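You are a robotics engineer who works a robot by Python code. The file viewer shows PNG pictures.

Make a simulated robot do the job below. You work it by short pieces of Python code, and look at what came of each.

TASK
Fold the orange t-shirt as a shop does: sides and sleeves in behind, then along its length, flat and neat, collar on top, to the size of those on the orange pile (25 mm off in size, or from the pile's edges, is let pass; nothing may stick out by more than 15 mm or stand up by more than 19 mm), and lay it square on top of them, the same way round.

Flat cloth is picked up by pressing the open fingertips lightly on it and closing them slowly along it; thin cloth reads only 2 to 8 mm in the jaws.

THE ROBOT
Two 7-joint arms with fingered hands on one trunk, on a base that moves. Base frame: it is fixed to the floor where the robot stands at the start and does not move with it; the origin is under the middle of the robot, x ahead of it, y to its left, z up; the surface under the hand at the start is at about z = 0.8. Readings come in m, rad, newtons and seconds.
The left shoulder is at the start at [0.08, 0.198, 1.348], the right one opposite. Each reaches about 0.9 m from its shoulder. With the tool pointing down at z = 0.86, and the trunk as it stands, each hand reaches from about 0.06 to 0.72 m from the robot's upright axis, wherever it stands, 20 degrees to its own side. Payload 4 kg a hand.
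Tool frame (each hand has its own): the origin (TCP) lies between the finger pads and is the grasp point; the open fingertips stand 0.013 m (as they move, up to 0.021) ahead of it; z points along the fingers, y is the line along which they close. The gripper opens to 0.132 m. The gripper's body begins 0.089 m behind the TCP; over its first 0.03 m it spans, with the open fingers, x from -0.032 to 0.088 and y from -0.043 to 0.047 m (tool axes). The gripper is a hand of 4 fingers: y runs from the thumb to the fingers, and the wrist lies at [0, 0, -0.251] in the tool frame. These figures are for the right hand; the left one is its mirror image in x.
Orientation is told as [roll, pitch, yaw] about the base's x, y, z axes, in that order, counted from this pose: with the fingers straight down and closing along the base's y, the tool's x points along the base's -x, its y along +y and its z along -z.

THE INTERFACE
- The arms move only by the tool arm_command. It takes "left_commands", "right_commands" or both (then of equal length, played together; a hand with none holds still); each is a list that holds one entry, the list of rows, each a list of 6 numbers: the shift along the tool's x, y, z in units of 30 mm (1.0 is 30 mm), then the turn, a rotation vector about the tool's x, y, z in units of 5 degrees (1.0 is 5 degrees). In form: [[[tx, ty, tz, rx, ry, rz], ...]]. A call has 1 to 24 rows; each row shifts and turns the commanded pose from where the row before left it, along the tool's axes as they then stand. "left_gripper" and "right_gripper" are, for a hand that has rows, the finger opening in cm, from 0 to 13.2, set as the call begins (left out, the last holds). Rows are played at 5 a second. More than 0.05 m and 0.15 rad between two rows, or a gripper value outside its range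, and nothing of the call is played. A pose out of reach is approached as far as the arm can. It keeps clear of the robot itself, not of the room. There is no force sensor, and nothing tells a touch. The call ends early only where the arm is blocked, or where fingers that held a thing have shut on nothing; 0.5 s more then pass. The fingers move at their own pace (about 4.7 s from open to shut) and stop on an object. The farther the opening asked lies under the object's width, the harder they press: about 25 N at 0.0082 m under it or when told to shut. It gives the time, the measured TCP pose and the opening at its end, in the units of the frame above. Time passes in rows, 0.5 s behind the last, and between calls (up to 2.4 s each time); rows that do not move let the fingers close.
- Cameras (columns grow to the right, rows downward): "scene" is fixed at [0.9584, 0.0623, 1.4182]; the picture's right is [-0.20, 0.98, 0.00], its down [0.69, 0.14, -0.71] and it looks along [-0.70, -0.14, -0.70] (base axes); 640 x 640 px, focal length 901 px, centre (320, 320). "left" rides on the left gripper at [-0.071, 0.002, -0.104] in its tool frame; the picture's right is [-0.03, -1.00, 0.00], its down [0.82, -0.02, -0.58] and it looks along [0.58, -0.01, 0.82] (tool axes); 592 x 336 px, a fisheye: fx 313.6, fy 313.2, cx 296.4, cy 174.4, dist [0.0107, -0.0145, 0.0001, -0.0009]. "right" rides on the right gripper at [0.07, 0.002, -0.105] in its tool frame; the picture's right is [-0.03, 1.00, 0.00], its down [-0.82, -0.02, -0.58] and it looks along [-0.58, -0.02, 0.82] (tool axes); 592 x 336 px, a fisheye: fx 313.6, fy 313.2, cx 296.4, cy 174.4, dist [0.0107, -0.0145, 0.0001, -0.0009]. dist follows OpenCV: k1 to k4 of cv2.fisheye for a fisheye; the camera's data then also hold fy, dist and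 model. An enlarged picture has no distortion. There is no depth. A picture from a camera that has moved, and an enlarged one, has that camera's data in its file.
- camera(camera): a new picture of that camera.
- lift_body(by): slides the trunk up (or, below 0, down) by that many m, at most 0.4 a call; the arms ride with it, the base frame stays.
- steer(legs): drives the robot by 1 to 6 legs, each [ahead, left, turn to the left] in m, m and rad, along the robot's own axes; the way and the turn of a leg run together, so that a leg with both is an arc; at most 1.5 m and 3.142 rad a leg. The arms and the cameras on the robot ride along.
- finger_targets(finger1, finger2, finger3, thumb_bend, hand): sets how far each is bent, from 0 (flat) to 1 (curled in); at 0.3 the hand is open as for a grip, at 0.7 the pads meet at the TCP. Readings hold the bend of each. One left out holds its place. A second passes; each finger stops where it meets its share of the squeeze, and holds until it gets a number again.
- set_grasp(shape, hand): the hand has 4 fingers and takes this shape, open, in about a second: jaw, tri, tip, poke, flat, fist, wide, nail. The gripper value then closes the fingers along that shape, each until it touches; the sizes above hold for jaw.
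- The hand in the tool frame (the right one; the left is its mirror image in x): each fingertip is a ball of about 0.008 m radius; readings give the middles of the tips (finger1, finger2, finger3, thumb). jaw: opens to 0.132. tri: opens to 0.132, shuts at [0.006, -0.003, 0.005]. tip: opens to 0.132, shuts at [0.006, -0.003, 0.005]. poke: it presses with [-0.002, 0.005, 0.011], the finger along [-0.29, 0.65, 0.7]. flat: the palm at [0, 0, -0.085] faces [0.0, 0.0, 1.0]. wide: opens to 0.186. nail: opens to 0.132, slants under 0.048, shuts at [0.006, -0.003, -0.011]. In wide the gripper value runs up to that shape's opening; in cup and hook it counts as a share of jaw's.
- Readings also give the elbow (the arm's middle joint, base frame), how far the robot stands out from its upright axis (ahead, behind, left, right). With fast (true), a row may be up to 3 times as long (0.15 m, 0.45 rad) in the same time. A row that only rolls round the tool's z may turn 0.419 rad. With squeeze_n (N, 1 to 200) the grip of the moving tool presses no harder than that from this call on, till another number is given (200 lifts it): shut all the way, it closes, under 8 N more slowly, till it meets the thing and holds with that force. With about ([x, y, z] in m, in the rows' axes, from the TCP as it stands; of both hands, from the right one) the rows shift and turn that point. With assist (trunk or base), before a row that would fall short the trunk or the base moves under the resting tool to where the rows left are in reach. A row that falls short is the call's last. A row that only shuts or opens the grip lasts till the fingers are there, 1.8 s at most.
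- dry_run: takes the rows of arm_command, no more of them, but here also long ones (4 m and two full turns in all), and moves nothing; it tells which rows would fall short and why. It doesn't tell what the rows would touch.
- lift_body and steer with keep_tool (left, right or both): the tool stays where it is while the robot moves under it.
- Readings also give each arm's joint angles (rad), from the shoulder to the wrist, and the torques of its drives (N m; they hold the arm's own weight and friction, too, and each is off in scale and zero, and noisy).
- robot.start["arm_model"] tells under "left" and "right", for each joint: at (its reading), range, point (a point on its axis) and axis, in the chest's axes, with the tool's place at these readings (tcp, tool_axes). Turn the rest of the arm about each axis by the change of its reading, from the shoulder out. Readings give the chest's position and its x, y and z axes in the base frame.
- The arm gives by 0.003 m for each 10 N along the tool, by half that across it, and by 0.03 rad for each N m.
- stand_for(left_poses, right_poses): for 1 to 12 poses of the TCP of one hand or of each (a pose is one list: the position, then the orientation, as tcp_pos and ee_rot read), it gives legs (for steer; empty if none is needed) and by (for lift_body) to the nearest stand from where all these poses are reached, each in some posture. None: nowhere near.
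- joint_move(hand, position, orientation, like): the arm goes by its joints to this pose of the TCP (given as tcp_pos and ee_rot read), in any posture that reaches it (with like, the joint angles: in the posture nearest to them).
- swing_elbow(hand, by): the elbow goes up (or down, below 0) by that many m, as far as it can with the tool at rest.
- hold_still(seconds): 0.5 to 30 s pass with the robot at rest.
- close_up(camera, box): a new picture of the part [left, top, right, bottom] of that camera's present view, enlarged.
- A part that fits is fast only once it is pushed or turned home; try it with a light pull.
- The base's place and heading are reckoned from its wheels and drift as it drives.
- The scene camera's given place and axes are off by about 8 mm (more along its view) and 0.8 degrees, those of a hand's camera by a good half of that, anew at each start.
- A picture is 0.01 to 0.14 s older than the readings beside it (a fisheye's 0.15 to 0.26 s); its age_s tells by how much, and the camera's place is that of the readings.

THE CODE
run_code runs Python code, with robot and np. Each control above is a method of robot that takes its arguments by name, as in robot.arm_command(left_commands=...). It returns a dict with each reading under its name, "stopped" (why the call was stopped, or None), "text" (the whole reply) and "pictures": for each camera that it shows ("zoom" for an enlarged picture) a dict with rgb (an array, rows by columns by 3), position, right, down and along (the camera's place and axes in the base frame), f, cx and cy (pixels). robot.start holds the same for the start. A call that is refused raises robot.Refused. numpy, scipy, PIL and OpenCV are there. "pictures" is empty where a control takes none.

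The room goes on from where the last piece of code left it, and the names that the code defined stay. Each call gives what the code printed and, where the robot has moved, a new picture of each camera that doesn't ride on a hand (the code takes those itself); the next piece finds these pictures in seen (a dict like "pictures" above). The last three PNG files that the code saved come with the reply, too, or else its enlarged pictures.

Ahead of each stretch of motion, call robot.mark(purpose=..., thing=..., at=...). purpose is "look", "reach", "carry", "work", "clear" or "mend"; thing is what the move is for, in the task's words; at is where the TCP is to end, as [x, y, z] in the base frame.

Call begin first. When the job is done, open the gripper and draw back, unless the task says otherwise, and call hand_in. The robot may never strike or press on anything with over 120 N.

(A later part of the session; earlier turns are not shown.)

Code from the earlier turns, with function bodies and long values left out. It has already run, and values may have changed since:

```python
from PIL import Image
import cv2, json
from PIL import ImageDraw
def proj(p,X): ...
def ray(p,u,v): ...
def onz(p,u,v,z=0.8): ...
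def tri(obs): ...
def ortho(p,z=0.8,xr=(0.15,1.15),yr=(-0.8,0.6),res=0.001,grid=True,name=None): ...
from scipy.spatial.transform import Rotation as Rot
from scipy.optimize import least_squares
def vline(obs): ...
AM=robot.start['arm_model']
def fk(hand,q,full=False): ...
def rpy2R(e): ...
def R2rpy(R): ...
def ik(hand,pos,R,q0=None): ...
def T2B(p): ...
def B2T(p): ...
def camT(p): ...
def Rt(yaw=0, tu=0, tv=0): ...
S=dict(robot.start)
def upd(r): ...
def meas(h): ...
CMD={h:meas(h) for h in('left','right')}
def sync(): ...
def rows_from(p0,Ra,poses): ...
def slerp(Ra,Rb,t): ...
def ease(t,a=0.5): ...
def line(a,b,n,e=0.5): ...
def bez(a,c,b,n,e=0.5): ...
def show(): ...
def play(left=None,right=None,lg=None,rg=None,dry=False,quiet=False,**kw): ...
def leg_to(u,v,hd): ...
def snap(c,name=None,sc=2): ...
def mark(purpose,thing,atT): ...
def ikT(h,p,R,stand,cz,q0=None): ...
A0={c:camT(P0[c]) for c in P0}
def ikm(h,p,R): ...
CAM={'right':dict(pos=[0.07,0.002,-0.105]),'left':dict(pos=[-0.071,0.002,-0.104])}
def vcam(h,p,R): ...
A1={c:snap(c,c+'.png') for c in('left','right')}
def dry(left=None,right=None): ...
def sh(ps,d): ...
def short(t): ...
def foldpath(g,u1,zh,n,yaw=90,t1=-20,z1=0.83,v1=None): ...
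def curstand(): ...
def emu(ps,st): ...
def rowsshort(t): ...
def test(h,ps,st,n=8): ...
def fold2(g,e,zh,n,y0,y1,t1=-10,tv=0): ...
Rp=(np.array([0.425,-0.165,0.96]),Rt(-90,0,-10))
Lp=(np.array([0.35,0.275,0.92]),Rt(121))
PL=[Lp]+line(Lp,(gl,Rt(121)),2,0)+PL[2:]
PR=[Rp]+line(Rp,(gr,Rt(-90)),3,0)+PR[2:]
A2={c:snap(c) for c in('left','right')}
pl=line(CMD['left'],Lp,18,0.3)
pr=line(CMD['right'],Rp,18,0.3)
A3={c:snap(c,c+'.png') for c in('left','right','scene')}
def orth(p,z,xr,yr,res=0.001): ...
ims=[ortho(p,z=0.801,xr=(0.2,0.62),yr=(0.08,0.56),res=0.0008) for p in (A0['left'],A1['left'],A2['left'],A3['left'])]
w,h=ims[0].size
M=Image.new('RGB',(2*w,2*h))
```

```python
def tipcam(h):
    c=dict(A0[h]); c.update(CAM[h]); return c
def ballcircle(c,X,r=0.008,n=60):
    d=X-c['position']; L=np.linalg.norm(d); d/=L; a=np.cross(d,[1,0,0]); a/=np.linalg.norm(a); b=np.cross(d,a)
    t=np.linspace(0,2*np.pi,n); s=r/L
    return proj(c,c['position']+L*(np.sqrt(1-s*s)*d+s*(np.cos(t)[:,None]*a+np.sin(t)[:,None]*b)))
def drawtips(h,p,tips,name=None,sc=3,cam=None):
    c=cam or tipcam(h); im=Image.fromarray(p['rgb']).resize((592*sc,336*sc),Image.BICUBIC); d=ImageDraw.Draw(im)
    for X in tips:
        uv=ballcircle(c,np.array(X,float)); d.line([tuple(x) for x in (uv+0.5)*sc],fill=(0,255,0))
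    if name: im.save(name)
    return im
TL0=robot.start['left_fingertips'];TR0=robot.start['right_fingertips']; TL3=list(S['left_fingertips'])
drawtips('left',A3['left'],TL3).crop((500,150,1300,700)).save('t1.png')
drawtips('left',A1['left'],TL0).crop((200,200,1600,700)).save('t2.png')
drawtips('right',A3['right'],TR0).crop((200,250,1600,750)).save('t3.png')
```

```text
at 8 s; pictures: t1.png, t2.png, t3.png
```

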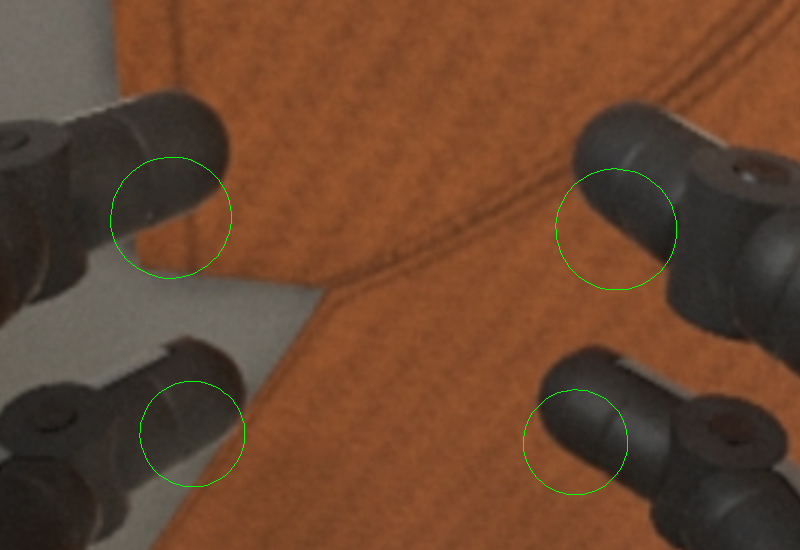

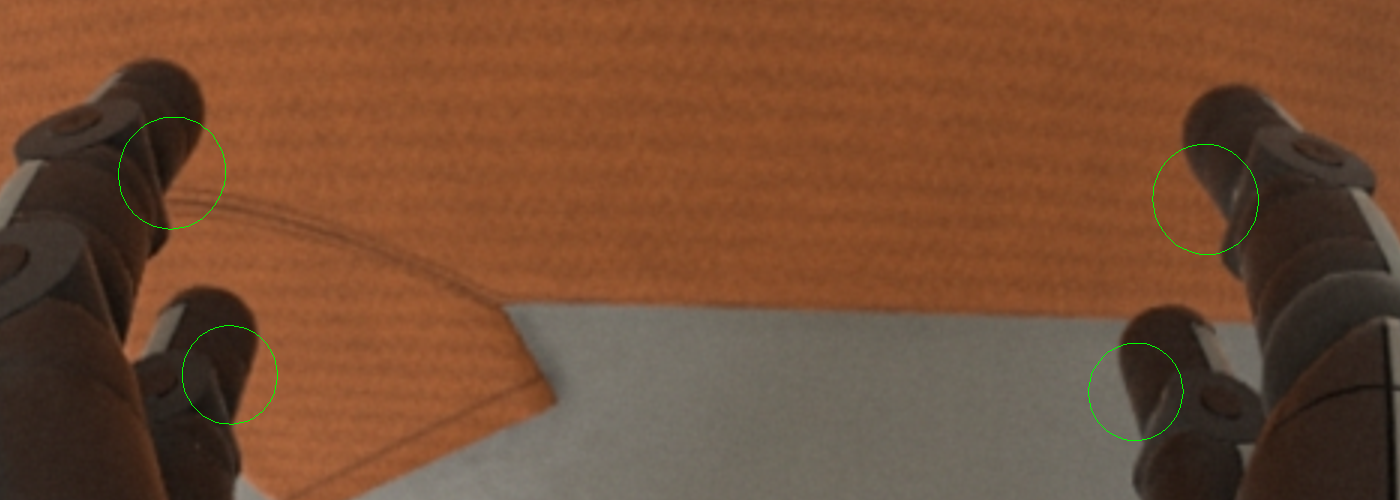

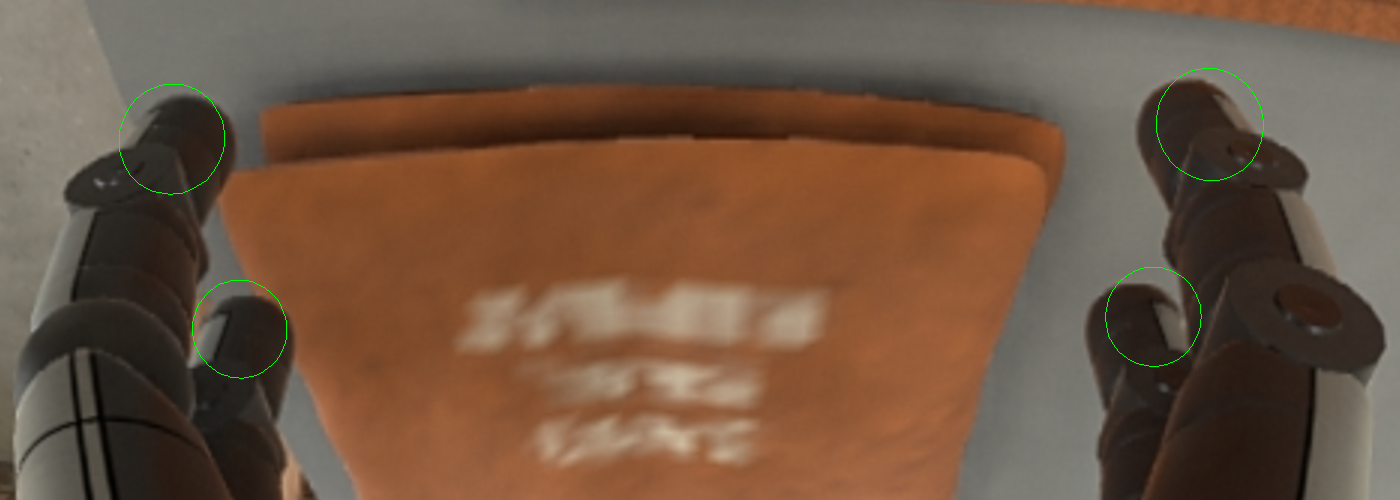

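```python
views=[]  # (cam name, stand idx, pic)
for si,A in enumerate((A0,A1,A2,A3)):
    for c in('left','right'): views.append((c,min(si,2),A[c]))
views.append(('scene',-1,A0['scene']))
feats={'armpit':([0.378,0.212,0.801],0.02),'cufflow':([0.333,0.197,0.801],0.018),'tip':([0.251,0.33,0.801],0.014),'hem':([0.378,-0.203,0.801],0.02),'neck':([0.553,0.492,0.801],0.025),
       'farhem':([0.865,-0.212,0.801],0.03),'print1':([0.455,-0.33,0.835],0.03),'print2':([0.365,-0.33,0.835],0.03),'print3':([0.41,-0.385,0.835],0.03),'shoulder':([0.42,0.435,0.801],0.018)}
def patch(p,X,hw,res=0.0005): return orth(p,X[2],(X[0]-hw,X[0]+hw),(X[1]-hw,X[1]+hw),res)
tiles=[]
for nm,(X,hw) in feats.items():
    tiles.append(np.hstack([cv2.resize(patch(p,X,0.04),(140,140)) for c,s,p in views]))
Image.fromarray(np.vstack(tiles)).save('tiles.png')
```

```text
at 8 s; pictures: tiles.png
```

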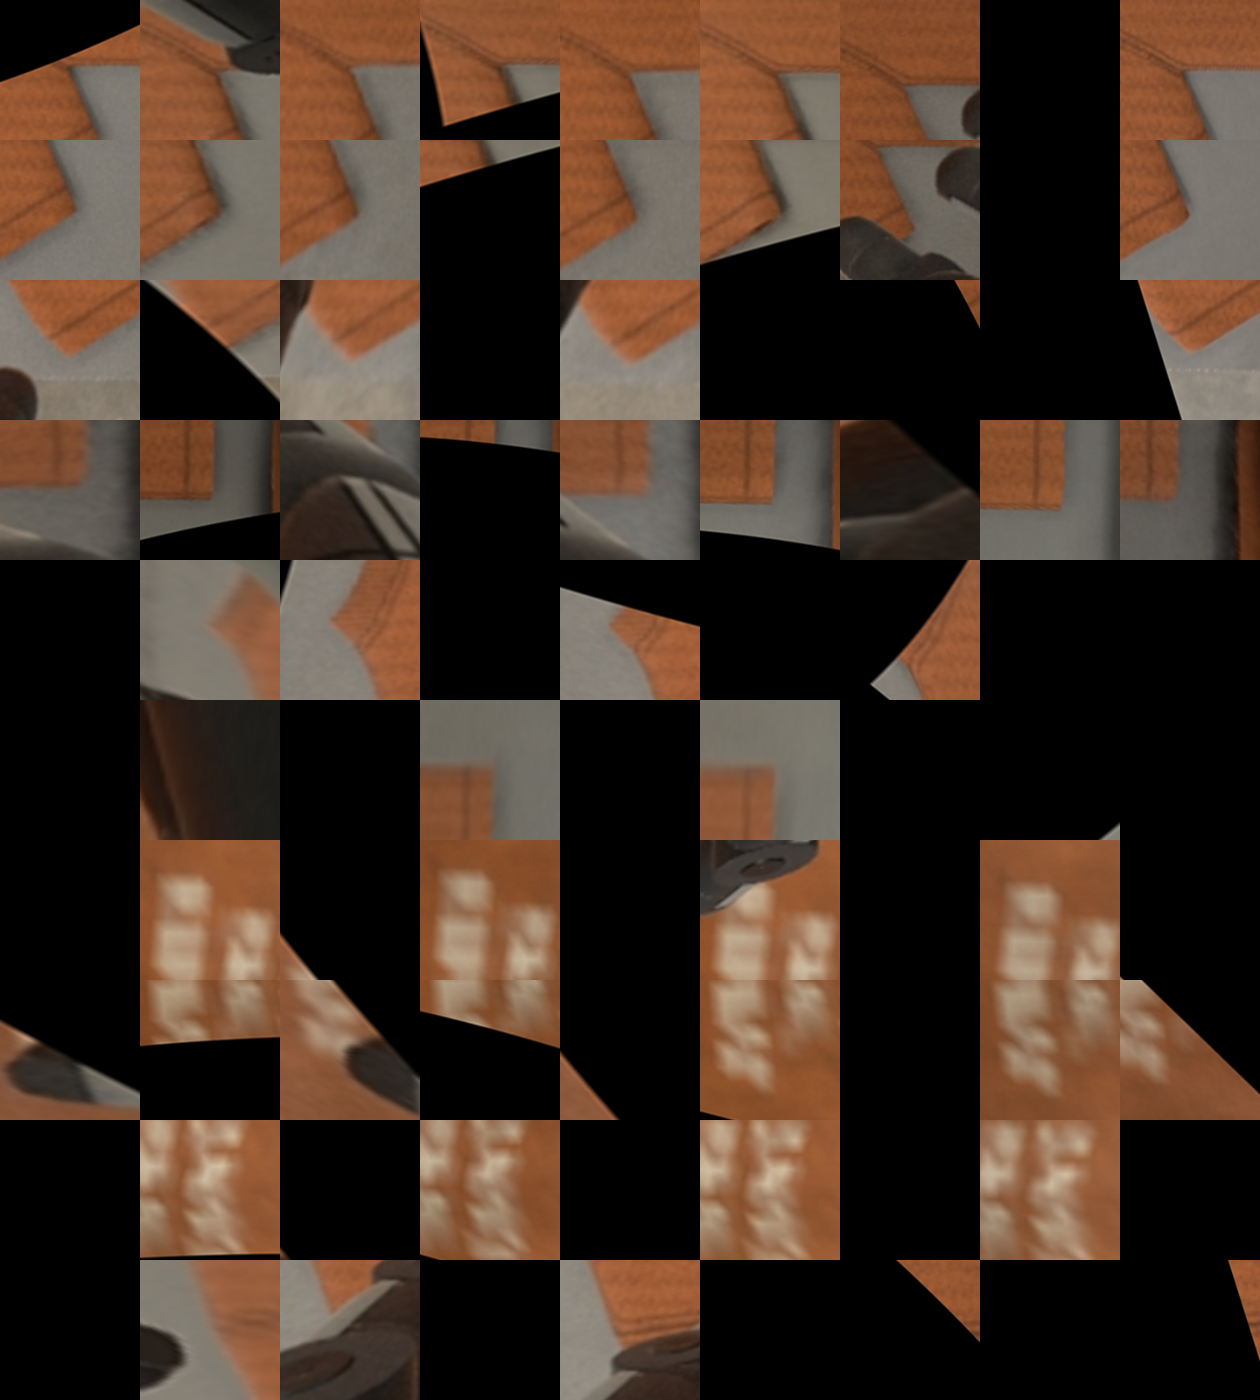

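```python
man={'armpit':{0:(70,66),1:(79,71),2:(71,66),3:(83,66),4:(71,72),5:(80,73),6:(67,86),8:(64,71)},
'cufflow':{0:(77,71),1:(81,74),2:(78,75),4:(78,77),5:(82,77),6:(75,96),8:(70,76)},
'tip':{0:(69,79),2:(70,81),4:(72,84),8:(73,73)},
'hem':{0:(86,66),1:(73,79),4:(89,74),5:(73,83),7:(83,90),8:(57,80)},
'neck':{1:(69,66),2:(49,60),4:(50,65)},'farhem':{3:(73,67),5:(75,66)},
'print1':{1:(44,55),3:(45,51),7:(51,64)},'print2':{5:(70,110),7:(77,115),8:(45,101)},'print3':{1:(68,48),3:(70,45),5:(71,48),7:(76,55)}}
OBS=[]
for nm,d in man.items():
    X=feats[nm][0]
    for vi,(a,b) in d.items():
        OBS.append((nm,vi,proj(views[vi][2],[X[0]+0.04-b*0.08/140,X[1]+0.04-a*0.08/140,X[2]])))
def px(a,b,ox,oy): return np.array([(a+ox)/3-0.5,(b+oy)/3-0.5])
# (hand, tip centre, top row, inner col, inner side)
tipobs=[]
for h,T,off,dat in (('left',TL3,(500,150),[(229,90),(573,102),(246,338),(539,347)]),('left',TL0,(200,200),[(205,59),(1183,85),(257,287),(1119,306)]),('right',TR0,(200,250),[(236,96),(1136,80),(295,296),(1086,284)])):
    c=tipcam(h); uv=np.array([proj(c,np.array(X,float)) for X in T])
    for a,b in dat:
        q=px(a,b,*off); i=np.argmin(np.linalg.norm(uv-q,axis=1)); tipobs.append((h,np.array(T[i],float),q,q[0]<296))
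def corr(p,d):
    # d: shift and turn in the camera's own axes
    B=np.array([p['right'],p['down'],p['along']]).T; q=dict(p); B2=B@Rot.from_rotvec(d[3:]).as_matrix()
    q['position']=p['position']+B@d[:3]; q['right'],q['down'],q['along']=B2.T; return q
def drift(p,d,ctr=np.array([0.1,0.08,0])):
    Rz=Rot.from_euler('z',d[2]).as_matrix(); q=dict(p); q['position']=Rz@(p['position']-ctr)+ctr+[d[0],d[1],0]
    for k in('right','down','along'): q[k]=Rz@p[k]
    return q
names=list(man)
def unpack(x):
    return {'left':x[0:6],'right':x[6:12],'scene':x[12:18]},{0:x[18:21],1:x[21:24],2:np.zeros(3),-1:x[18:21]},x[24],x[25],x[26:].reshape(-1,3)
def resid(x):
    cd,dr,zc,rb,X=unpack(x); r=[]
    V=[drift(corr(p,cd[c]),dr[s]) for c,s,p in views]
    for nm,vi,uv in OBS: r+=list((proj(V[vi],X[names.index(nm)])-uv)/(0.8 if vi<8 else 1.2))
    for h,T,q,lft in tipobs:
        uv=ballcircle(corr(tipcam(h),cd[h]),T,rb,90); r+=[(uv[:,1].min()-q[1])/1.5,((uv[:,0].max() if lft else uv[:,0].min())-q[0])/1.5]
    for c,s in(('left',0.6),('right',0.6),('scene',1)): r+=list(cd[c][:3]/(0.008*s))+list(cd[c][3:]/(np.radians(0.8)*s))
    for s in(0,1): r+=list(dr[s]/[0.004,0.004,0.006])
    for i,nm in enumerate(names):
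        if not nm.startswith('print'): r.append((X[i,2]-zc)/0.0015)
    r.append((rb-0.008)/0.0005)
    return np.array(r)
x0=np.r_[np.zeros(24),0.801,0.008,np.array([feats[n][0] for n in names]).ravel()]
sol=least_squares(resid,x0,x_scale=0.001); cd,dr,zc,rb,X=unpack(sol.x)
sd=np.sqrt(np.diag(np.linalg.inv(sol.jac.T@sol.jac)))
print('rms',np.sqrt(np.mean(sol.fun**2)),'zc',zc,'+-',sd[24],'rb',rb)
for c in cd: print(c,cd[c][:3]*1000,np.degrees(cd[c][3:]))
print(dr)
for n,Xi in zip(names,X): print(n,Xi)
CD={k:v.copy() for k,v in cd.items()}; DR0=dr[0].copy()
```

```text
rms 0.5787982637234796 zc 0.8039449187586325 +- 0.001444756275591219 rb 0.008400844125317232
left [-1.2914  5.7662 10.16  ] [0.0666 0.1518 0.3351]
right [-0.0879 -1.5436 -4.6163] [ 0.1139  0.2287 -0.1015]
scene [-3.9437 -3.2042 -5.2022] [ 0.3003 -0.0265 -0.2385]
{0: array([-0.0009,  0.0011, -0.0008]), 1: array([-0.0031, -0.0008,  0.0024]), 2: array([0., 0., 0.]), -1: array([-0.0009,  0.0011, -0.0008])}
armpit [0.3712 0.2092 0.803 ]
cufflow [0.3237 0.1911 0.804 ]
tip [0.2413 0.3244 0.8039]
hem [ 0.3676 -0.2045  0.8044]
neck [0.5464 0.4915 0.8044]
farhem [ 0.8592 -0.2107  0.804 ]
print1 [ 0.4603 -0.3166  0.8347]
print2 [ 0.3389 -0.3327  0.8335]
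print3 [ 0.4197 -0.3878  0.8335]
at 8 s; pictures: none, as the robot has not moved
```

```python
def fix(c,p):
    q=corr(p,CD[c]); return drift(q,DR0) if c=='scene' else q
def snap(c,name=None,sc=2):
    p=fix(c,camT(robot.camera(camera=c)['pictures'][c]))
    if name: Image.fromarray(p['rgb']).resize((p['rgb'].shape[1]*sc,p['rgb'].shape[0]*sc),Image.LANCZOS).save(name)
    return p
def zoom(c,box,name=None):
    p=fix(c,camT(robot.close_up(camera=c,box=box)['pictures']['zoom']))
    if name: Image.fromarray(p['rgb']).save(name)
    return p
def ortho2(p,z,xr,yr,res=0.0005,name=None,step=0.05):
    im=Image.fromarray(orth(p,z,xr,yr,res)); d=ImageDraw.Draw(im,'RGBA')
    for x in np.arange(np.ceil(xr[0]/step)*step,xr[1],step):
        r=(xr[1]-x)/res; d.line([(0,r),(im.size[0],r)],fill=(0,255,255,60)); d.text((2,r),'u%.2f'%x,fill=(255,255,0,255))
    for y in np.arange(np.ceil(yr[0]/step)*step,yr[1],step):
        c=(yr[1]-y)/res; d.line([(c,0),(c,im.size[1])],fill=(0,255,255,60)); d.text((c+2,2),'v%.2f'%y,fill=(255,255,0,255))
    if name: im.save(name)
    return im
B3={c:fix(c,A3[c]) for c in A3}
ortho2(B3['right'],0.834,(0.2,0.62),(-0.66,-0.16),name='pile.png')
ortho2(fix('left',A2['left']),0.804,(0.2,0.62),(0.08,0.56),name='sleeve.png')
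for nm,u,v in [('top nl',141,142),('top nr',414,137),('top fl',210,288),('top fr',370,287),('collar l',246,290),('collar r',333,289)]: print(nm,onz(B3['right'],u,v,0.832))
for nm,u,v in [('bot nl',153,119.5),('bot nr',421,125),('bot mid',280,112)]: print(nm,onz(B3['right'],u,v,0.812))
```

```text
top nl [ 0.2745 -0.2491  0.832 ]
top nr [ 0.5364 -0.2494  0.832 ]
top fl [ 0.2695 -0.5765  0.832 ]
top fr [ 0.5482 -0.575   0.832 ]
collar l [ 0.3339 -0.5785  0.832 ]
collar r [ 0.4836 -0.5756  0.832 ]
bot nl [ 0.2846 -0.2371  0.812 ]
bot nr [ 0.5501 -0.2498  0.812 ]
bot mid [ 0.4117 -0.2355  0.812 ]
at 8 s; pictures: pile.png, sleeve.png
```

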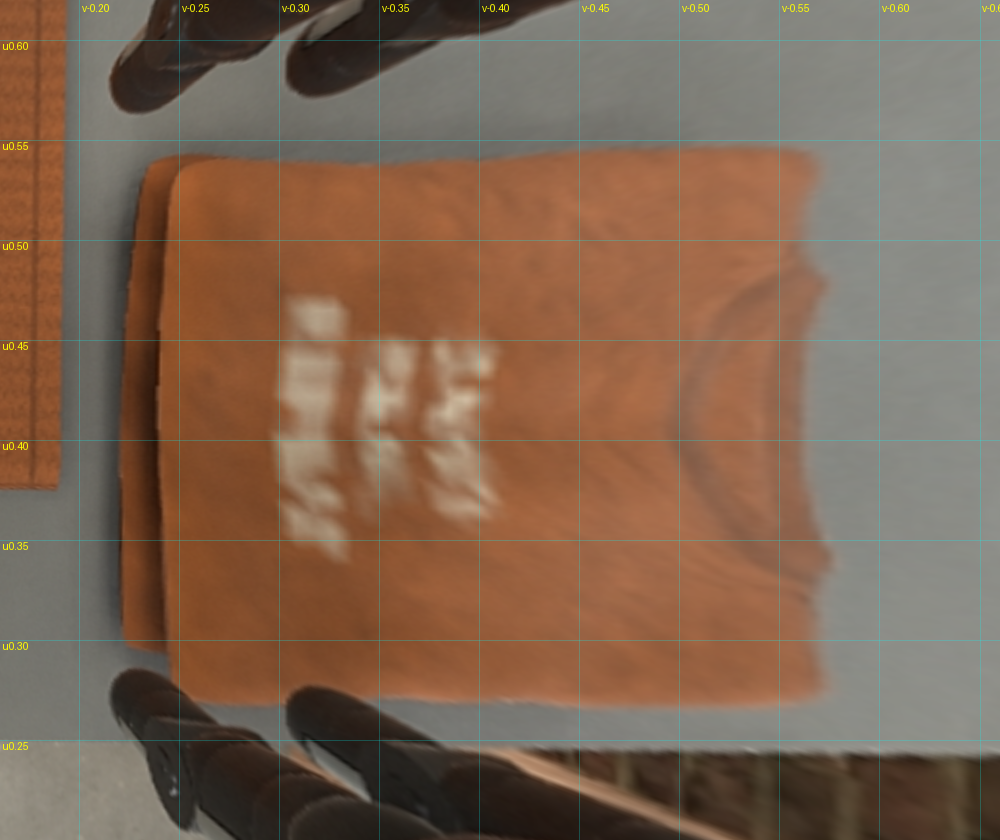

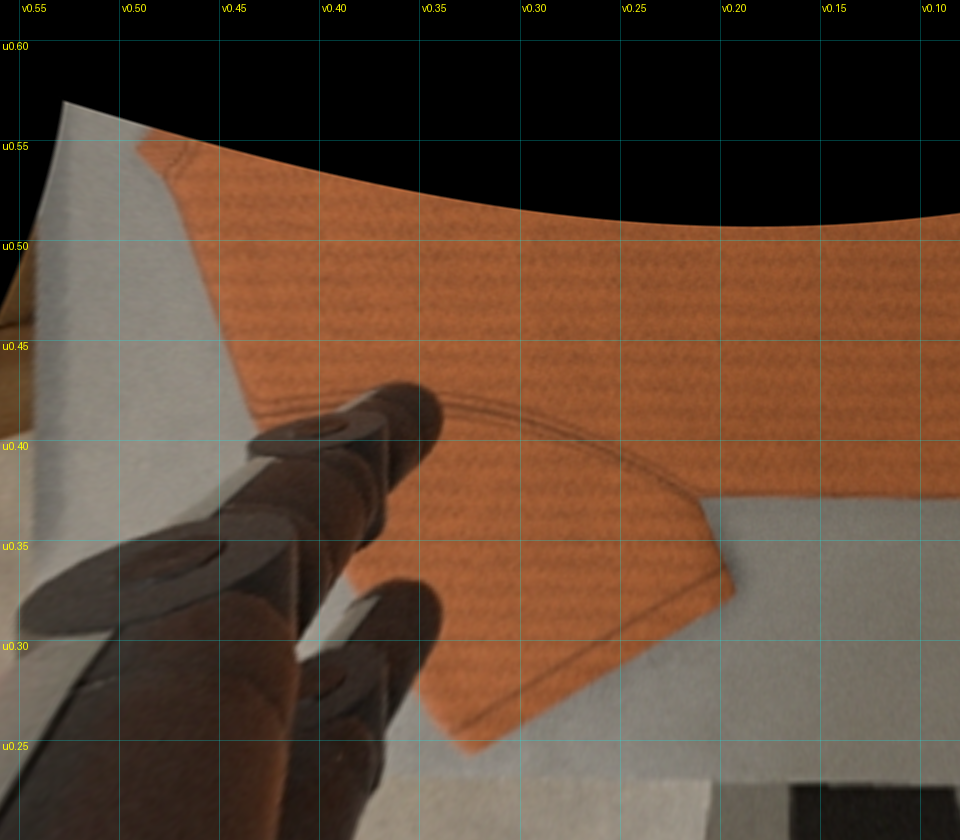

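```python
sync()
gl=np.array([0.2955,0.300,0.820]); gr=np.array([0.402,-0.157,0.820])
pl=bez(CMD['left'],gl+[0.005,-0.005,0.06],(gl,Rt(121.5)),15,0.7); pr=bez(CMD['right'],gr+[0,0,0.07],(gr,Rt(-90)),15,0.7)
t=dry(pl,pr); print(t)
if 'every row' in t:
    mark('reach','orange t-shirt, near sleeve and hem corner',gl)
    play(pl,pr,rg=4.2)
    print(S['left_fingertips'],S['right_fingertips'])
    A4={c:snap(c,c+'.png') for c in('left','right')}
```

```text
every row is in reach
STOPPED stopped in row 9 (right hand): the arm was blocked (arm near the robot's body); the commanded pose is now the measured one
left T [0.3138 0.2901 0.8771] err [18.3288 -9.8918 57.1   ] rot err [ 0.06 -0.1  -0.29] gap 0.0428 q [-0.007, -0.855, 0.494, 2.255, 2.21, 2.428, -0.379] tq [0.23, -1.3, 5.19, 5.7, -0.08, 0.12, -0.04]
right T [ 0.4091 -0.1593  0.8917] err [ 7.0831 -2.3452 71.7   ] rot err [-5.39  0.4   0.06] gap 0.0268 q [0.127, -0.733, 0.904, 1.784, 2.028, 2.536, 1.963] tq [0.05, 3.41, 9.27, 5.31, -0.13, 0.04, -0.29]
t 10.7 base T [0.0838 0.0931] 0.2 chest z 1.3456
[[-0.0177, 0.0291, 0.0057], [0.018, 0.0293, 0.0047], [0.0181, -0.0289, 0.0048], [-0.0179, -0.0295, 0.005]] [[0.0174, -0.0008, -0.0055], [-0.0189, 0.0049, -0.0035], [-0.0179, -0.0053, -0.0031], [0.0179, -0.012, -0.0004]]
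at 11 s; pictures: scene, left.png, right.png
```

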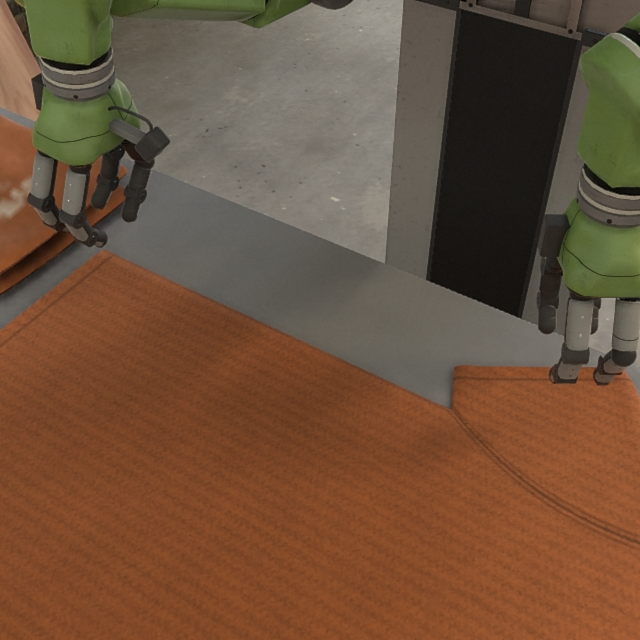

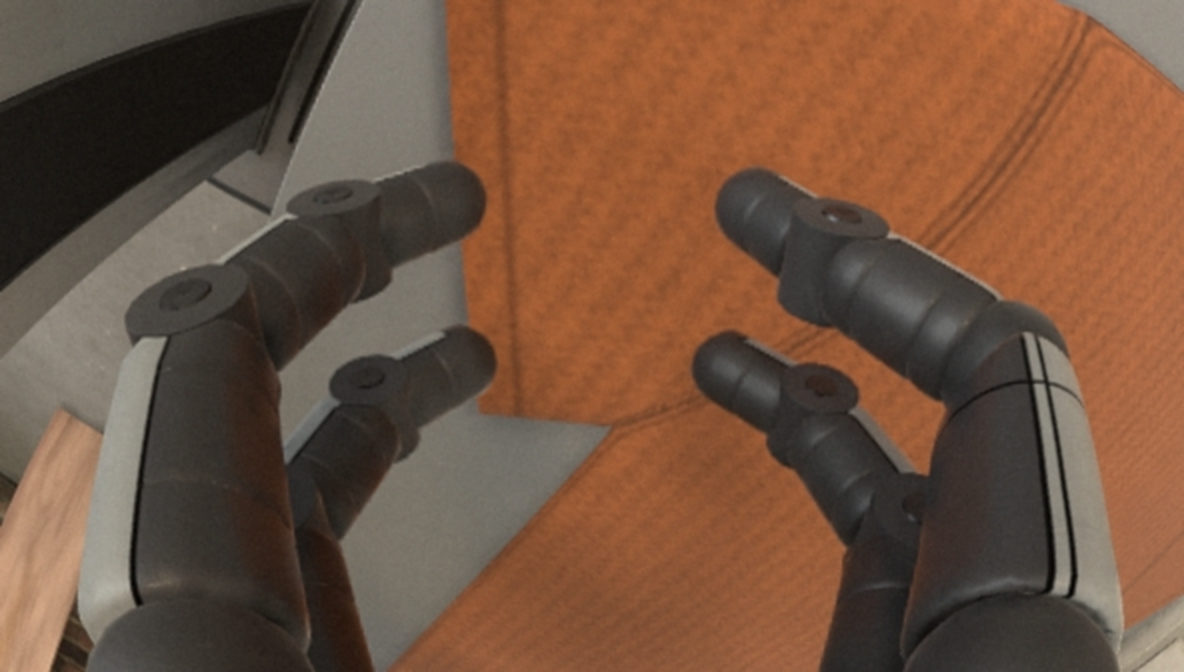

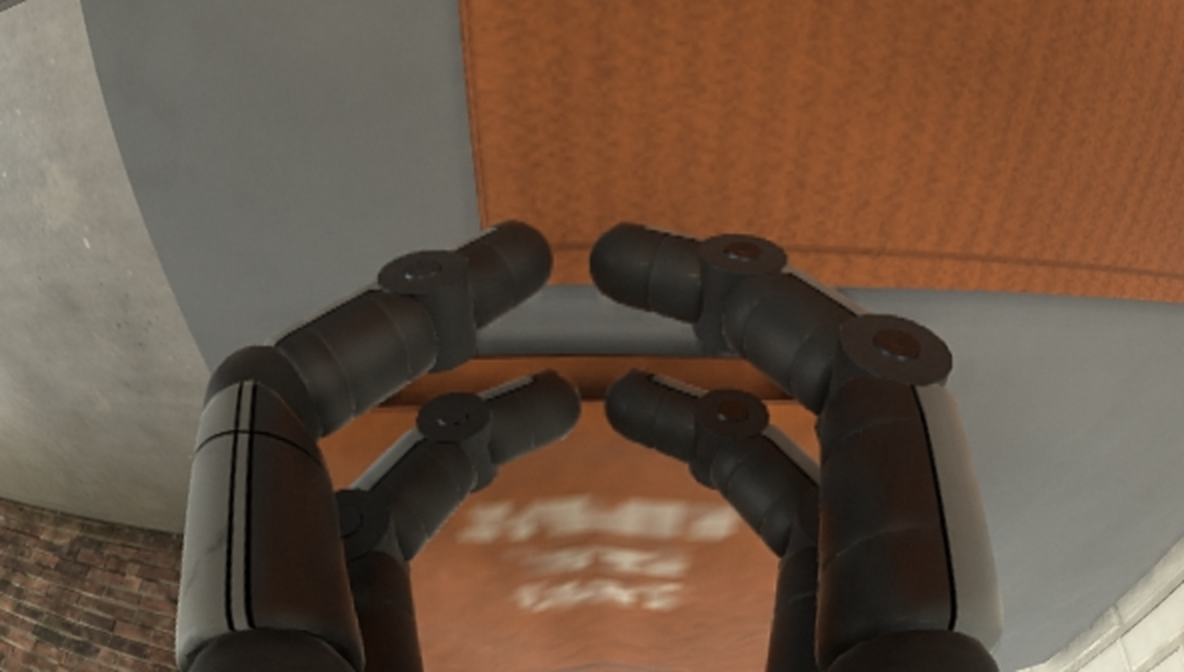

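```python
r=robot.camera(camera='right'); print(r['text']); upd(r); sync(); show()
A4={c:snap(c,c+'.png') for c in('right',)}
```

```text
taken
left T [0.3138 0.2901 0.8771] err [0. 0. 0.] rot err [0. 0. 0.] gap 0.0428 q [-0.007, -0.855, 0.494, 2.255, 2.21, 2.428, -0.379] tq [0.23, -1.3, 5.19, 5.7, -0.08, 0.12, -0.04]
right T [ 0.4091 -0.1593  0.8917] err [0. 0. 0.] rot err [0. 0. 0.] gap 0.0268 q [0.127, -0.733, 0.904, 1.784, 2.028, 2.536, 1.963] tq [0.05, 3.41, 9.27, 5.31, -0.13, 0.04, -0.29]
t 10.7 base T [0.0838 0.0931] 0.2 chest z 1.3456
at 11 s; pictures: right.png
```

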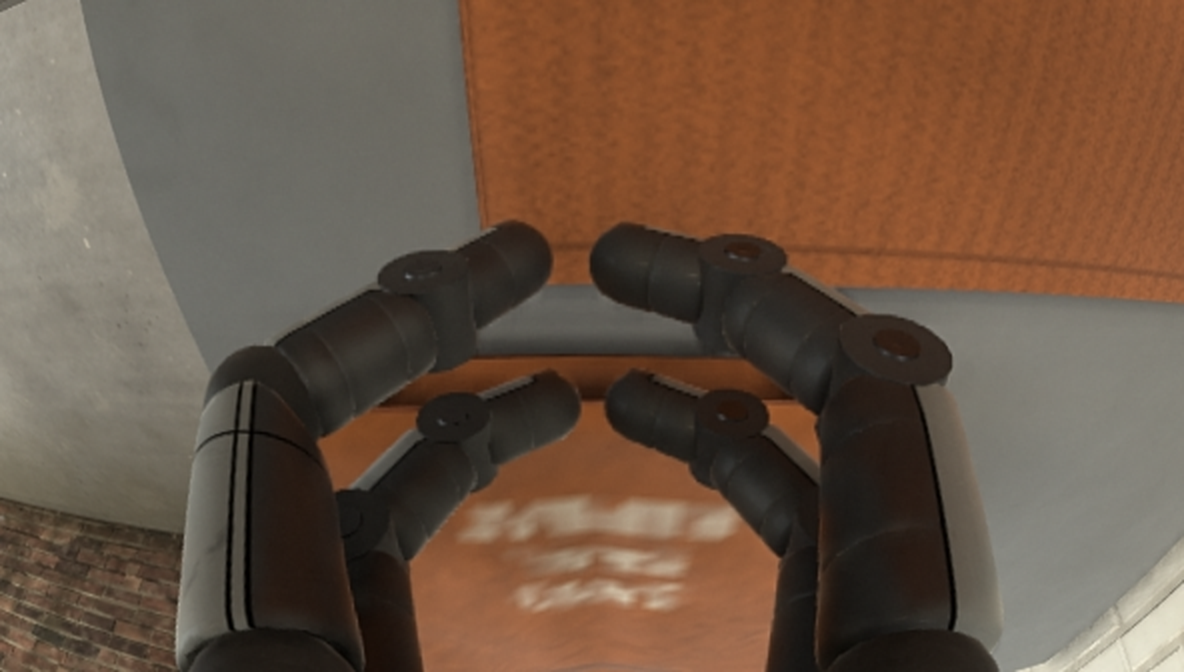

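```python
def family(h,p,R,st=None):
    st=curstand() if st is None else st; m=AM[h]; lo,hi=np.array(m['range']).T
    Rb=Rot.from_euler('z',st[2],degrees=True).as_matrix(); pos=Rb.T@(np.asarray(p)-[st[0],st[1],st[3]]); Rr=Rb.T@R
    q=np.clip(np.array(S[h+'_joint angles']),lo+0.01,hi-0.01)
    for j2 in np.arange(-1.1,0.6,0.1):
        def f(q):
            pp,Rq=fk(h,q); return np.r_[pp-pos,0.3*Rot.from_matrix(Rq@Rr.T).as_rotvec(),0.1*(q[1]-j2)]
        s=least_squares(f,q,bounds=(lo+0.005,hi-0.005),max_nfev=60)
        if np.linalg.norm(s.fun)<1e-3:
            pts=fk(h,s.x,True)[2]; print('  ',s.x.round(2),'J3',pts[2].round(3),'elbow',pts[3].round(3))
print('right'); family('right',[0.402,-0.157,0.815],Rt(-90))
print('left'); family('left',[0.2955,0.300,0.815],Rt(121.5))
print('now',fk('right',S['right_joint angles'],True)[2][2:4],S['right_elbow'])
print('right here'); family('right',*CMD['right'])
```

```text
right
   [ 0.22 -1.1   1.46  1.14  2.58  1.81  2.36] J3 [-0.067 -0.164 -0.076] elbow [ 0.023 -0.185 -0.221]
   [ 0.22 -1.    1.28  1.29  2.53  1.91  2.31] J3 [-0.059 -0.166 -0.091] elbow [ 0.02  -0.184 -0.242]
   [ 0.22 -0.9   1.1   1.43  2.48  2.    2.26] J3 [-0.049 -0.168 -0.104] elbow [ 0.018 -0.183 -0.261]
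   [ 0.22 -0.8   0.93  1.56  2.44  2.08  2.22] J3 [-0.039 -0.171 -0.117] elbow [ 0.018 -0.183 -0.279]
   [ 0.22 -0.7   0.76  1.68  2.39  2.16  2.17] J3 [-0.027 -0.173 -0.128] elbow [ 0.018 -0.183 -0.294]
   [ 0.22 -0.6   0.58  1.8   2.35  2.22  2.13] J3 [-0.013 -0.176 -0.138] elbow [ 0.019 -0.184 -0.307]
   [ 0.22 -0.5   0.4   1.91  2.31  2.28  2.09] J3 [ 0.    -0.179 -0.147] elbow [ 0.02  -0.184 -0.318]
   [ 0.22 -0.4   0.22  2.02  2.28  2.33  2.06] J3 [ 0.015 -0.183 -0.154] elbow [ 0.021 -0.184 -0.326]
   [ 0.22 -0.3   0.04  2.12  2.26  2.37  2.04] J3 [ 0.031 -0.186 -0.16 ] elbow [ 0.022 -0.184 -0.332]
   [ 0.22 -0.2  -0.16  2.22  2.24  2.38  2.03] J3 [ 0.046 -0.19  -0.164] elbow [ 0.022 -0.184 -0.334]
   [ 0.22 -0.1  -0.36  2.32  2.25  2.38  2.03] J3 [ 0.063 -0.194 -0.167] elbow [ 0.022 -0.184 -0.334]
left
   [ 0.06 -1.1   0.76  1.92  2.52  1.93 -0.14] J3 [-0.07   0.188 -0.076] elbow [-0.092  0.187 -0.246]
   [ 0.06 -1.    0.6   2.02  2.49  1.99 -0.17] J3 [-0.062  0.189 -0.091] elbow [-0.093  0.187 -0.26 ]
   [ 0.06 -0.9   0.44  2.12  2.46  2.04 -0.2 ] J3 [-0.052  0.19  -0.104] elbow [-0.094  0.187 -0.271]
   [ 0.06 -0.8   0.27  2.22  2.43  2.09 -0.23] J3 [-0.041  0.19  -0.117] elbow [-0.094  0.187 -0.28 ]
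   [ 0.06 -0.7   0.1   2.32  2.41  2.12 -0.25] J3 [-0.029  0.191 -0.128] elbow [-0.094  0.187 -0.287]
   [ 0.06 -0.6  -0.09  2.41  2.4   2.14 -0.26] J3 [-0.016  0.192 -0.139] elbow [-0.094  0.187 -0.291]
   [ 0.06 -0.5  -0.28  2.51  2.4   2.15 -0.26] J3 [-0.001  0.193 -0.147] elbow [-0.094  0.187 -0.292]
now [[-0.0325 -0.183  -0.1246]
 [ 0.0312 -0.1912 -0.2839]] [0.075, -0.132, 1.062]
right here
   [ 0.13 -1.1   1.45  1.39  2.29  2.16  2.24] J3 [-0.069 -0.178 -0.076] elbow [ 0.022 -0.19  -0.221]
   [ 0.13 -1.    1.31  1.5   2.23  2.26  2.18] J3 [-0.061 -0.179 -0.091] elbow [ 0.024 -0.19  -0.24 ]
   [ 0.13 -0.9   1.16  1.6   2.16  2.36  2.1 ] J3 [-0.051 -0.18  -0.104] elbow [ 0.026 -0.19  -0.257]
   [ 0.13 -0.8   1.01  1.71  2.09  2.46  2.02] J3 [-0.04  -0.181 -0.117] elbow [ 0.029 -0.191 -0.273]
   [ 0.13 -0.7   0.86  1.81  2.    2.57  1.93] J3 [-0.028 -0.183 -0.128] elbow [ 0.033 -0.191 -0.288]
   [ 0.13 -0.6   0.7   1.91  1.91  2.68  1.84] J3 [-0.015 -0.185 -0.138] elbow [ 0.037 -0.192 -0.302]
   [ 0.13 -0.5   0.54  2.01  1.79  2.81  1.72] J3 [-0.001 -0.187 -0.147] elbow [ 0.042 -0.192 -0.313]
at 11 s; pictures: none, as the robot has not moved
```

```python
mark('mend','right arm posture for the hem corner',CMD['right'][0])
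r=upd(robot.swing_elbow(hand='right',by=-0.022)); sync(); show(); print(S['right_fingertips'],S['right_bend'])
gr=np.array([0.402,-0.152,0.820])
pl=bez(CMD['left'],gl+[0.002,-0.002,0.03],(gl,Rt(121.5)),10,0.7); pr=line(CMD['right'],(gr,Rt(-90)),10,0.7)
print(dry(pl,pr))
```

```text
left T [0.3137 0.2902 0.8772] err [0. 0. 0.] rot err [0. 0. 0.] gap 0.0428 q [-0.007, -0.862, 0.508, 2.257, 2.197, 2.443, -0.391] tq [0.13, -0.95, 5.47, 5.52, 0.0, 0.01, 0.03]
right T [ 0.409  -0.1595  0.8918] err [0. 0. 0.] rot err [0. 0. 0.] gap 0.0424 q [0.127, -0.724, 0.894, 1.798, 2.002, 2.567, 1.936] tq [-0.05, 3.69, 9.09, 5.25, 0.04, -0.1, -0.24]
t 11.8 base T [0.0838 0.0931] 0.2 chest z 1.3427
[[0.0177, 0.029, 0.0051], [-0.0178, 0.0294, 0.0047], [-0.0183, -0.0285, 0.0043], [0.0184, -0.0287, 0.0052]] [0.57, 0.57, 0.57, 0.57]
every row is in reach
at 12 s; pictures: scene
```

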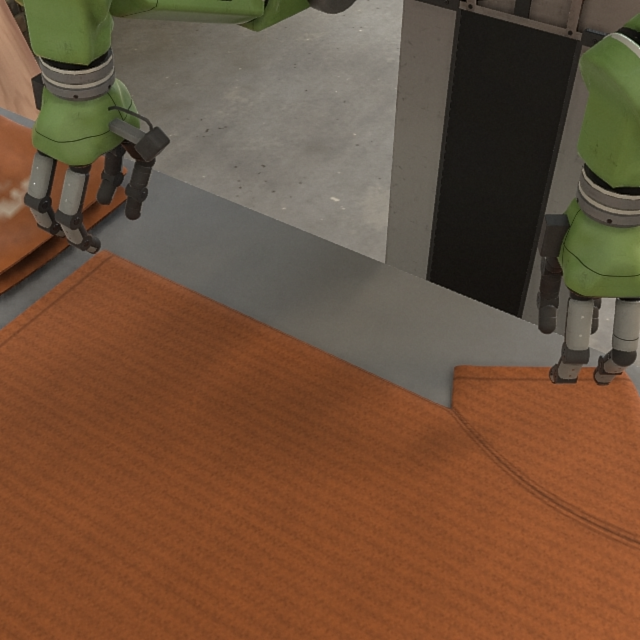

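```python
gr=np.array([0.402,-0.147,0.820])
pl=bez(CMD['left'],gl+[0.002,-0.002,0.03],(gl,Rt(121.5)),10,0.7); pr=bez(CMD['right'],[0.405,-0.147,0.86],(gr,Rt(-90)),10,0.7)
mark('reach','orange t-shirt, near sleeve and hem corner',gr)
play(pl,pr)
print(S['left_fingertips'],S['right_fingertips'])
A4={c:snap(c,c+'.png') for c in('left','right')}
```

```text
left T [0.2953 0.2999 0.8204] err [-0.1967 -0.0855  0.4   ] rot err [ 0.16 -0.04 -0.29] gap 0.0428 q [0.066, -0.827, 0.302, 2.234, 2.416, 2.112, -0.246] tq [-0.35, -2.51, 4.67, 6.38, -0.07, 0.07, 0.01]
right T [ 0.4021 -0.1471  0.8197] err [ 0.1249 -0.0943 -0.3   ] rot err [-0.29 -0.17  0.08] gap 0.0424 q [0.173, -0.607, 0.578, 1.833, 2.323, 2.26, 2.15] tq [0.21, 2.04, 8.13, 5.87, 0.1, 0.02, -0.25]
t 14.3 base T [0.0838 0.0931] 0.2 chest z 1.3427
[[-0.0177, 0.0291, 0.0057], [0.018, 0.0293, 0.0047], [0.0181, -0.0289, 0.0048], [-0.0179, -0.0295, 0.005]] [[0.0177, 0.029, 0.0051], [-0.0178, 0.0294, 0.0047], [-0.0183, -0.0285, 0.0043], [0.0184, -0.0287, 0.0052]]
at 14 s; pictures: scene, left.png, right.png
```

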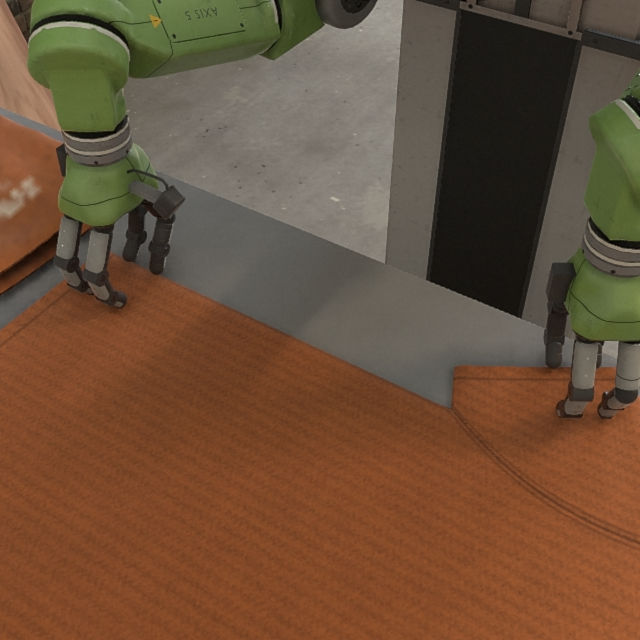

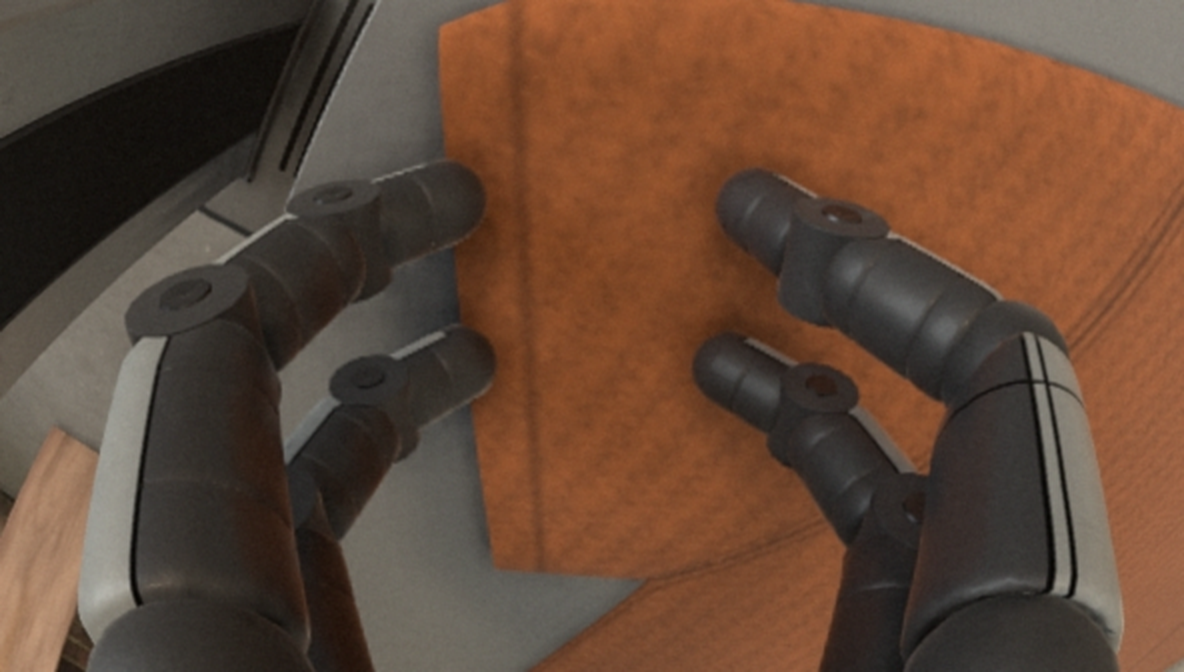

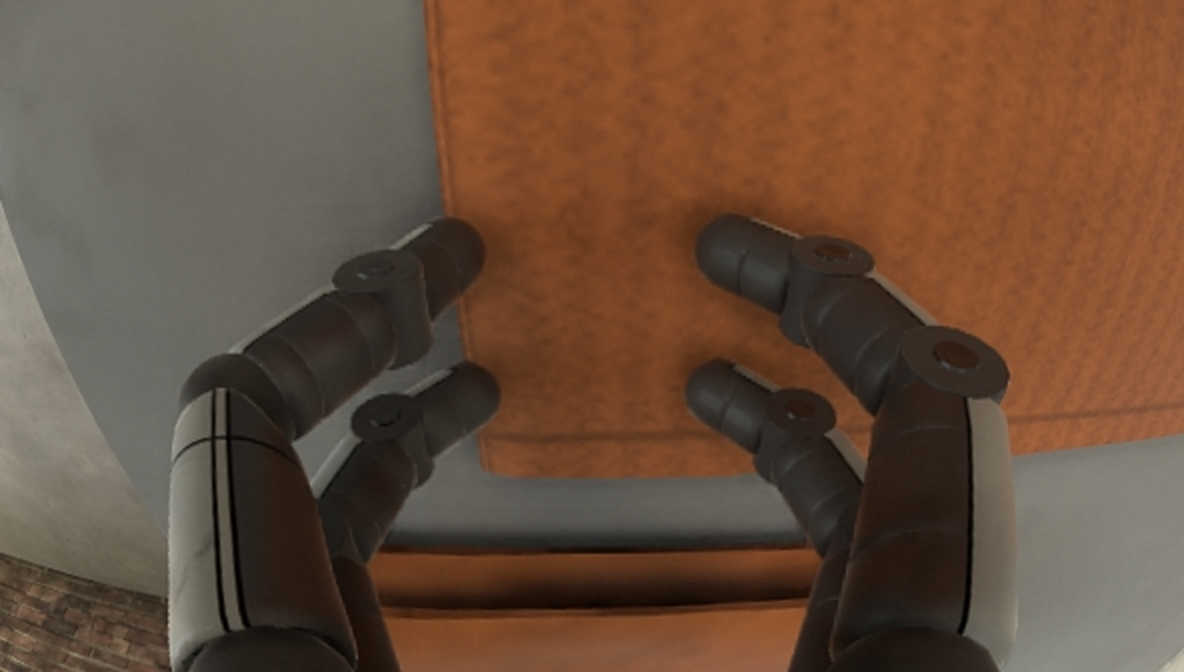

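```python
def hp(im,s1=1.5,s2=10):
    g=im.astype(np.float32)[...,0]; return cv2.GaussianBlur(g,(0,0),s1)-cv2.GaussianBlur(g,(0,0),s2)
def omask(im,er=15):
    f=im.astype(np.float32); m=((f[...,0]>90)&(f[...,0]>1.45*f[...,1])).astype(np.uint8); return cv2.erode(m,np.ones((er,er),np.uint8))>0
def sweep(pa,pb,xr,yr,zs,res=0.0005,ms=8):
    for z in zs:
        a=orth(pa,z,xr,yr,res); b=orth(pb,z,xr,yr,res); ha,hb=hp(a),hp(b); ma,mb=omask(a,31),omask(b,31); best=(-1,0,0)
        sc={}
        for i in range(-ms,ms+1):
            for j in range(-ms,ms+1):
                hb2=np.roll(hb,(i,j),(0,1)); m=ma&np.roll(mb,(i,j),(0,1))
                sc[i,j]=np.corrcoef(ha[m],hb2[m])[0,1]
        k=max(sc,key=sc.get); print(round(z,4),'ncc0 %.3f best %.3f'%(sc[0,0],sc[k]),k,m.sum())
sweep(B3['left'],A4['left'],(0.26,0.45),(0.2,0.38),np.arange(0.796,0.812,0.002),ms=5)
sweep(B3['right'],A4['right'],(0.37,0.55),(-0.2,-0.09),np.arange(0.796,0.812,0.002),ms=5)
```

```text
0.796 ncc0 -0.015 best 0.396 (5, -5) 28194
0.798 ncc0 0.130 best 0.701 (5, -4) 27915
0.8 ncc0 0.463 best 0.844 (4, -2) 27670
0.802 ncc0 0.886 best 0.910 (1, 0) 27259
0.804 ncc0 0.725 best 0.911 (-2, 2) 26890
0.806 ncc0 0.263 best 0.862 (-5, 4) 26519
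0.808 ncc0 0.018 best 0.576 (-5, 5) 26121
0.81 ncc0 -0.224 best 0.248 (-5, 5) 25857
0.812 ncc0 -0.321 best -0.010 (-5, 5) 25521
0.796 ncc0 -0.144 best 0.410 (5, -5) 12720
0.798 ncc0 0.072 best 0.635 (5, -4) 12639
0.8 ncc0 0.378 best 0.786 (4, -2) 12574
0.802 ncc0 0.678 best 0.877 (3, -1) 12574
0.804 ncc0 0.842 best 0.891 (2, 0) 12626
0.806 ncc0 0.723 best 0.800 (0, 2) 12706
0.808 ncc0 0.420 best 0.674 (-2, 4) 12943
0.81 ncc0 0.003 best 0.566 (-5, 5) 12198
0.812 ncc0 -0.285 best 0.275 (-5, 5) 11888
at 14 s; pictures: none, as the robot has not moved
```

```python
nl=np.array([0.853,0.522,0]); nr=np.array([1.,0,0])
def to(h,d,n,R=None,e=0.5): return line(CMD[h],(CMD[h][0]+np.asarray(d),CMD[h][1] if R is None else R),n,e)
mark('work','orange t-shirt, pinch the near side',gl+nl*0.022-[0,0,0.007])
play(bez(CMD['left'],gl+nl*0.004,(gl+nl*0.004-[0,0,0.0072],CMD['left'][1]),4),bez(CMD['right'],gr+nr*0.003,(gr+nr*0.003-[0,0,0.0068],CMD['right'][1]),4))
print(S['left_fingertips'],S['right_fingertips'])
play(to('left',nl*0.009,3,e=0),to('right',nr*0.009,3,e=0),lg=2.4,rg=2.4)
print(S['left_fingertips'],S['right_fingertips'])
A5={c:snap(c,c+'.png') for c in('left','right')}
```

```text
left T [0.2986 0.3016 0.8161] err [-0.2744 -0.5205  3.3   ] rot err [ 0.06 -0.1  -0.29] gap 0.0432 q [0.08, -0.81, 0.3, 2.211, 2.423, 2.105, -0.255] tq [-0.47, -3.01, 2.75, 3.99, 0.04, -0.4, 0.02]
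right T [ 0.4051 -0.1472  0.8154] err [ 0.1325 -0.1598  2.2   ] rot err [-0.29 -0.52  0.02] gap 0.0424 q [0.171, -0.59, 0.562, 1.82, 2.34, 2.236, 2.169] tq [-0.02, 0.76, 6.44, 4.33, 0.02, 0.13, -0.31]
t 15.6 base T [0.0838 0.0931] 0.2 chest z 1.3429
[[-0.0177, 0.0291, 0.0057], [0.018, 0.0293, 0.0047], [0.0173, -0.0284, 0.0045], [-0.0179, -0.0295, 0.005]] [[0.0177, 0.029, 0.0051], [-0.0178, 0.0294, 0.0047], [-0.0183, -0.0285, 0.0043], [0.0184, -0.0287, 0.0052]]
left T [0.3069 0.3064 0.8133] err [ 0.2834 -0.3772  0.5   ] rot err [ 0.    0.   -0.29] gap 0.0192 q [0.108, -0.787, 0.309, 2.189, 2.416, 2.114, -0.288] tq [-0.46, -1.74, 4.4, 5.64, 0.04, 0.1, 0.04]
right T [ 0.4141 -0.1469  0.8133] err [0.1111 0.0536 0.1   ] rot err [-0.11  0.11  0.02] gap 0.0192 q [0.168, -0.56, 0.565, 1.789, 2.33, 2.251, 2.162] tq [-0.07, 3.62, 8.03, 5.27, -0.08, 0.04, -0.26]
t 16.7 base T [0.0838 0.0931] 0.2 chest z 1.3424
[[-0.018, 0.0071, 0.0001], [0.0184, 0.0086, 0.0011], [0.0185, -0.0079, 0.0011], [-0.0182, -0.0098, 0.0012]] [[0.0183, 0.0073, 0.0], [-0.0187, 0.008, 0.0001], [-0.0182, -0.0075, 0.0001], [0.0175, -0.0084, 0.0011]]
at 17 s; pictures: scene, left.png, right.png
```

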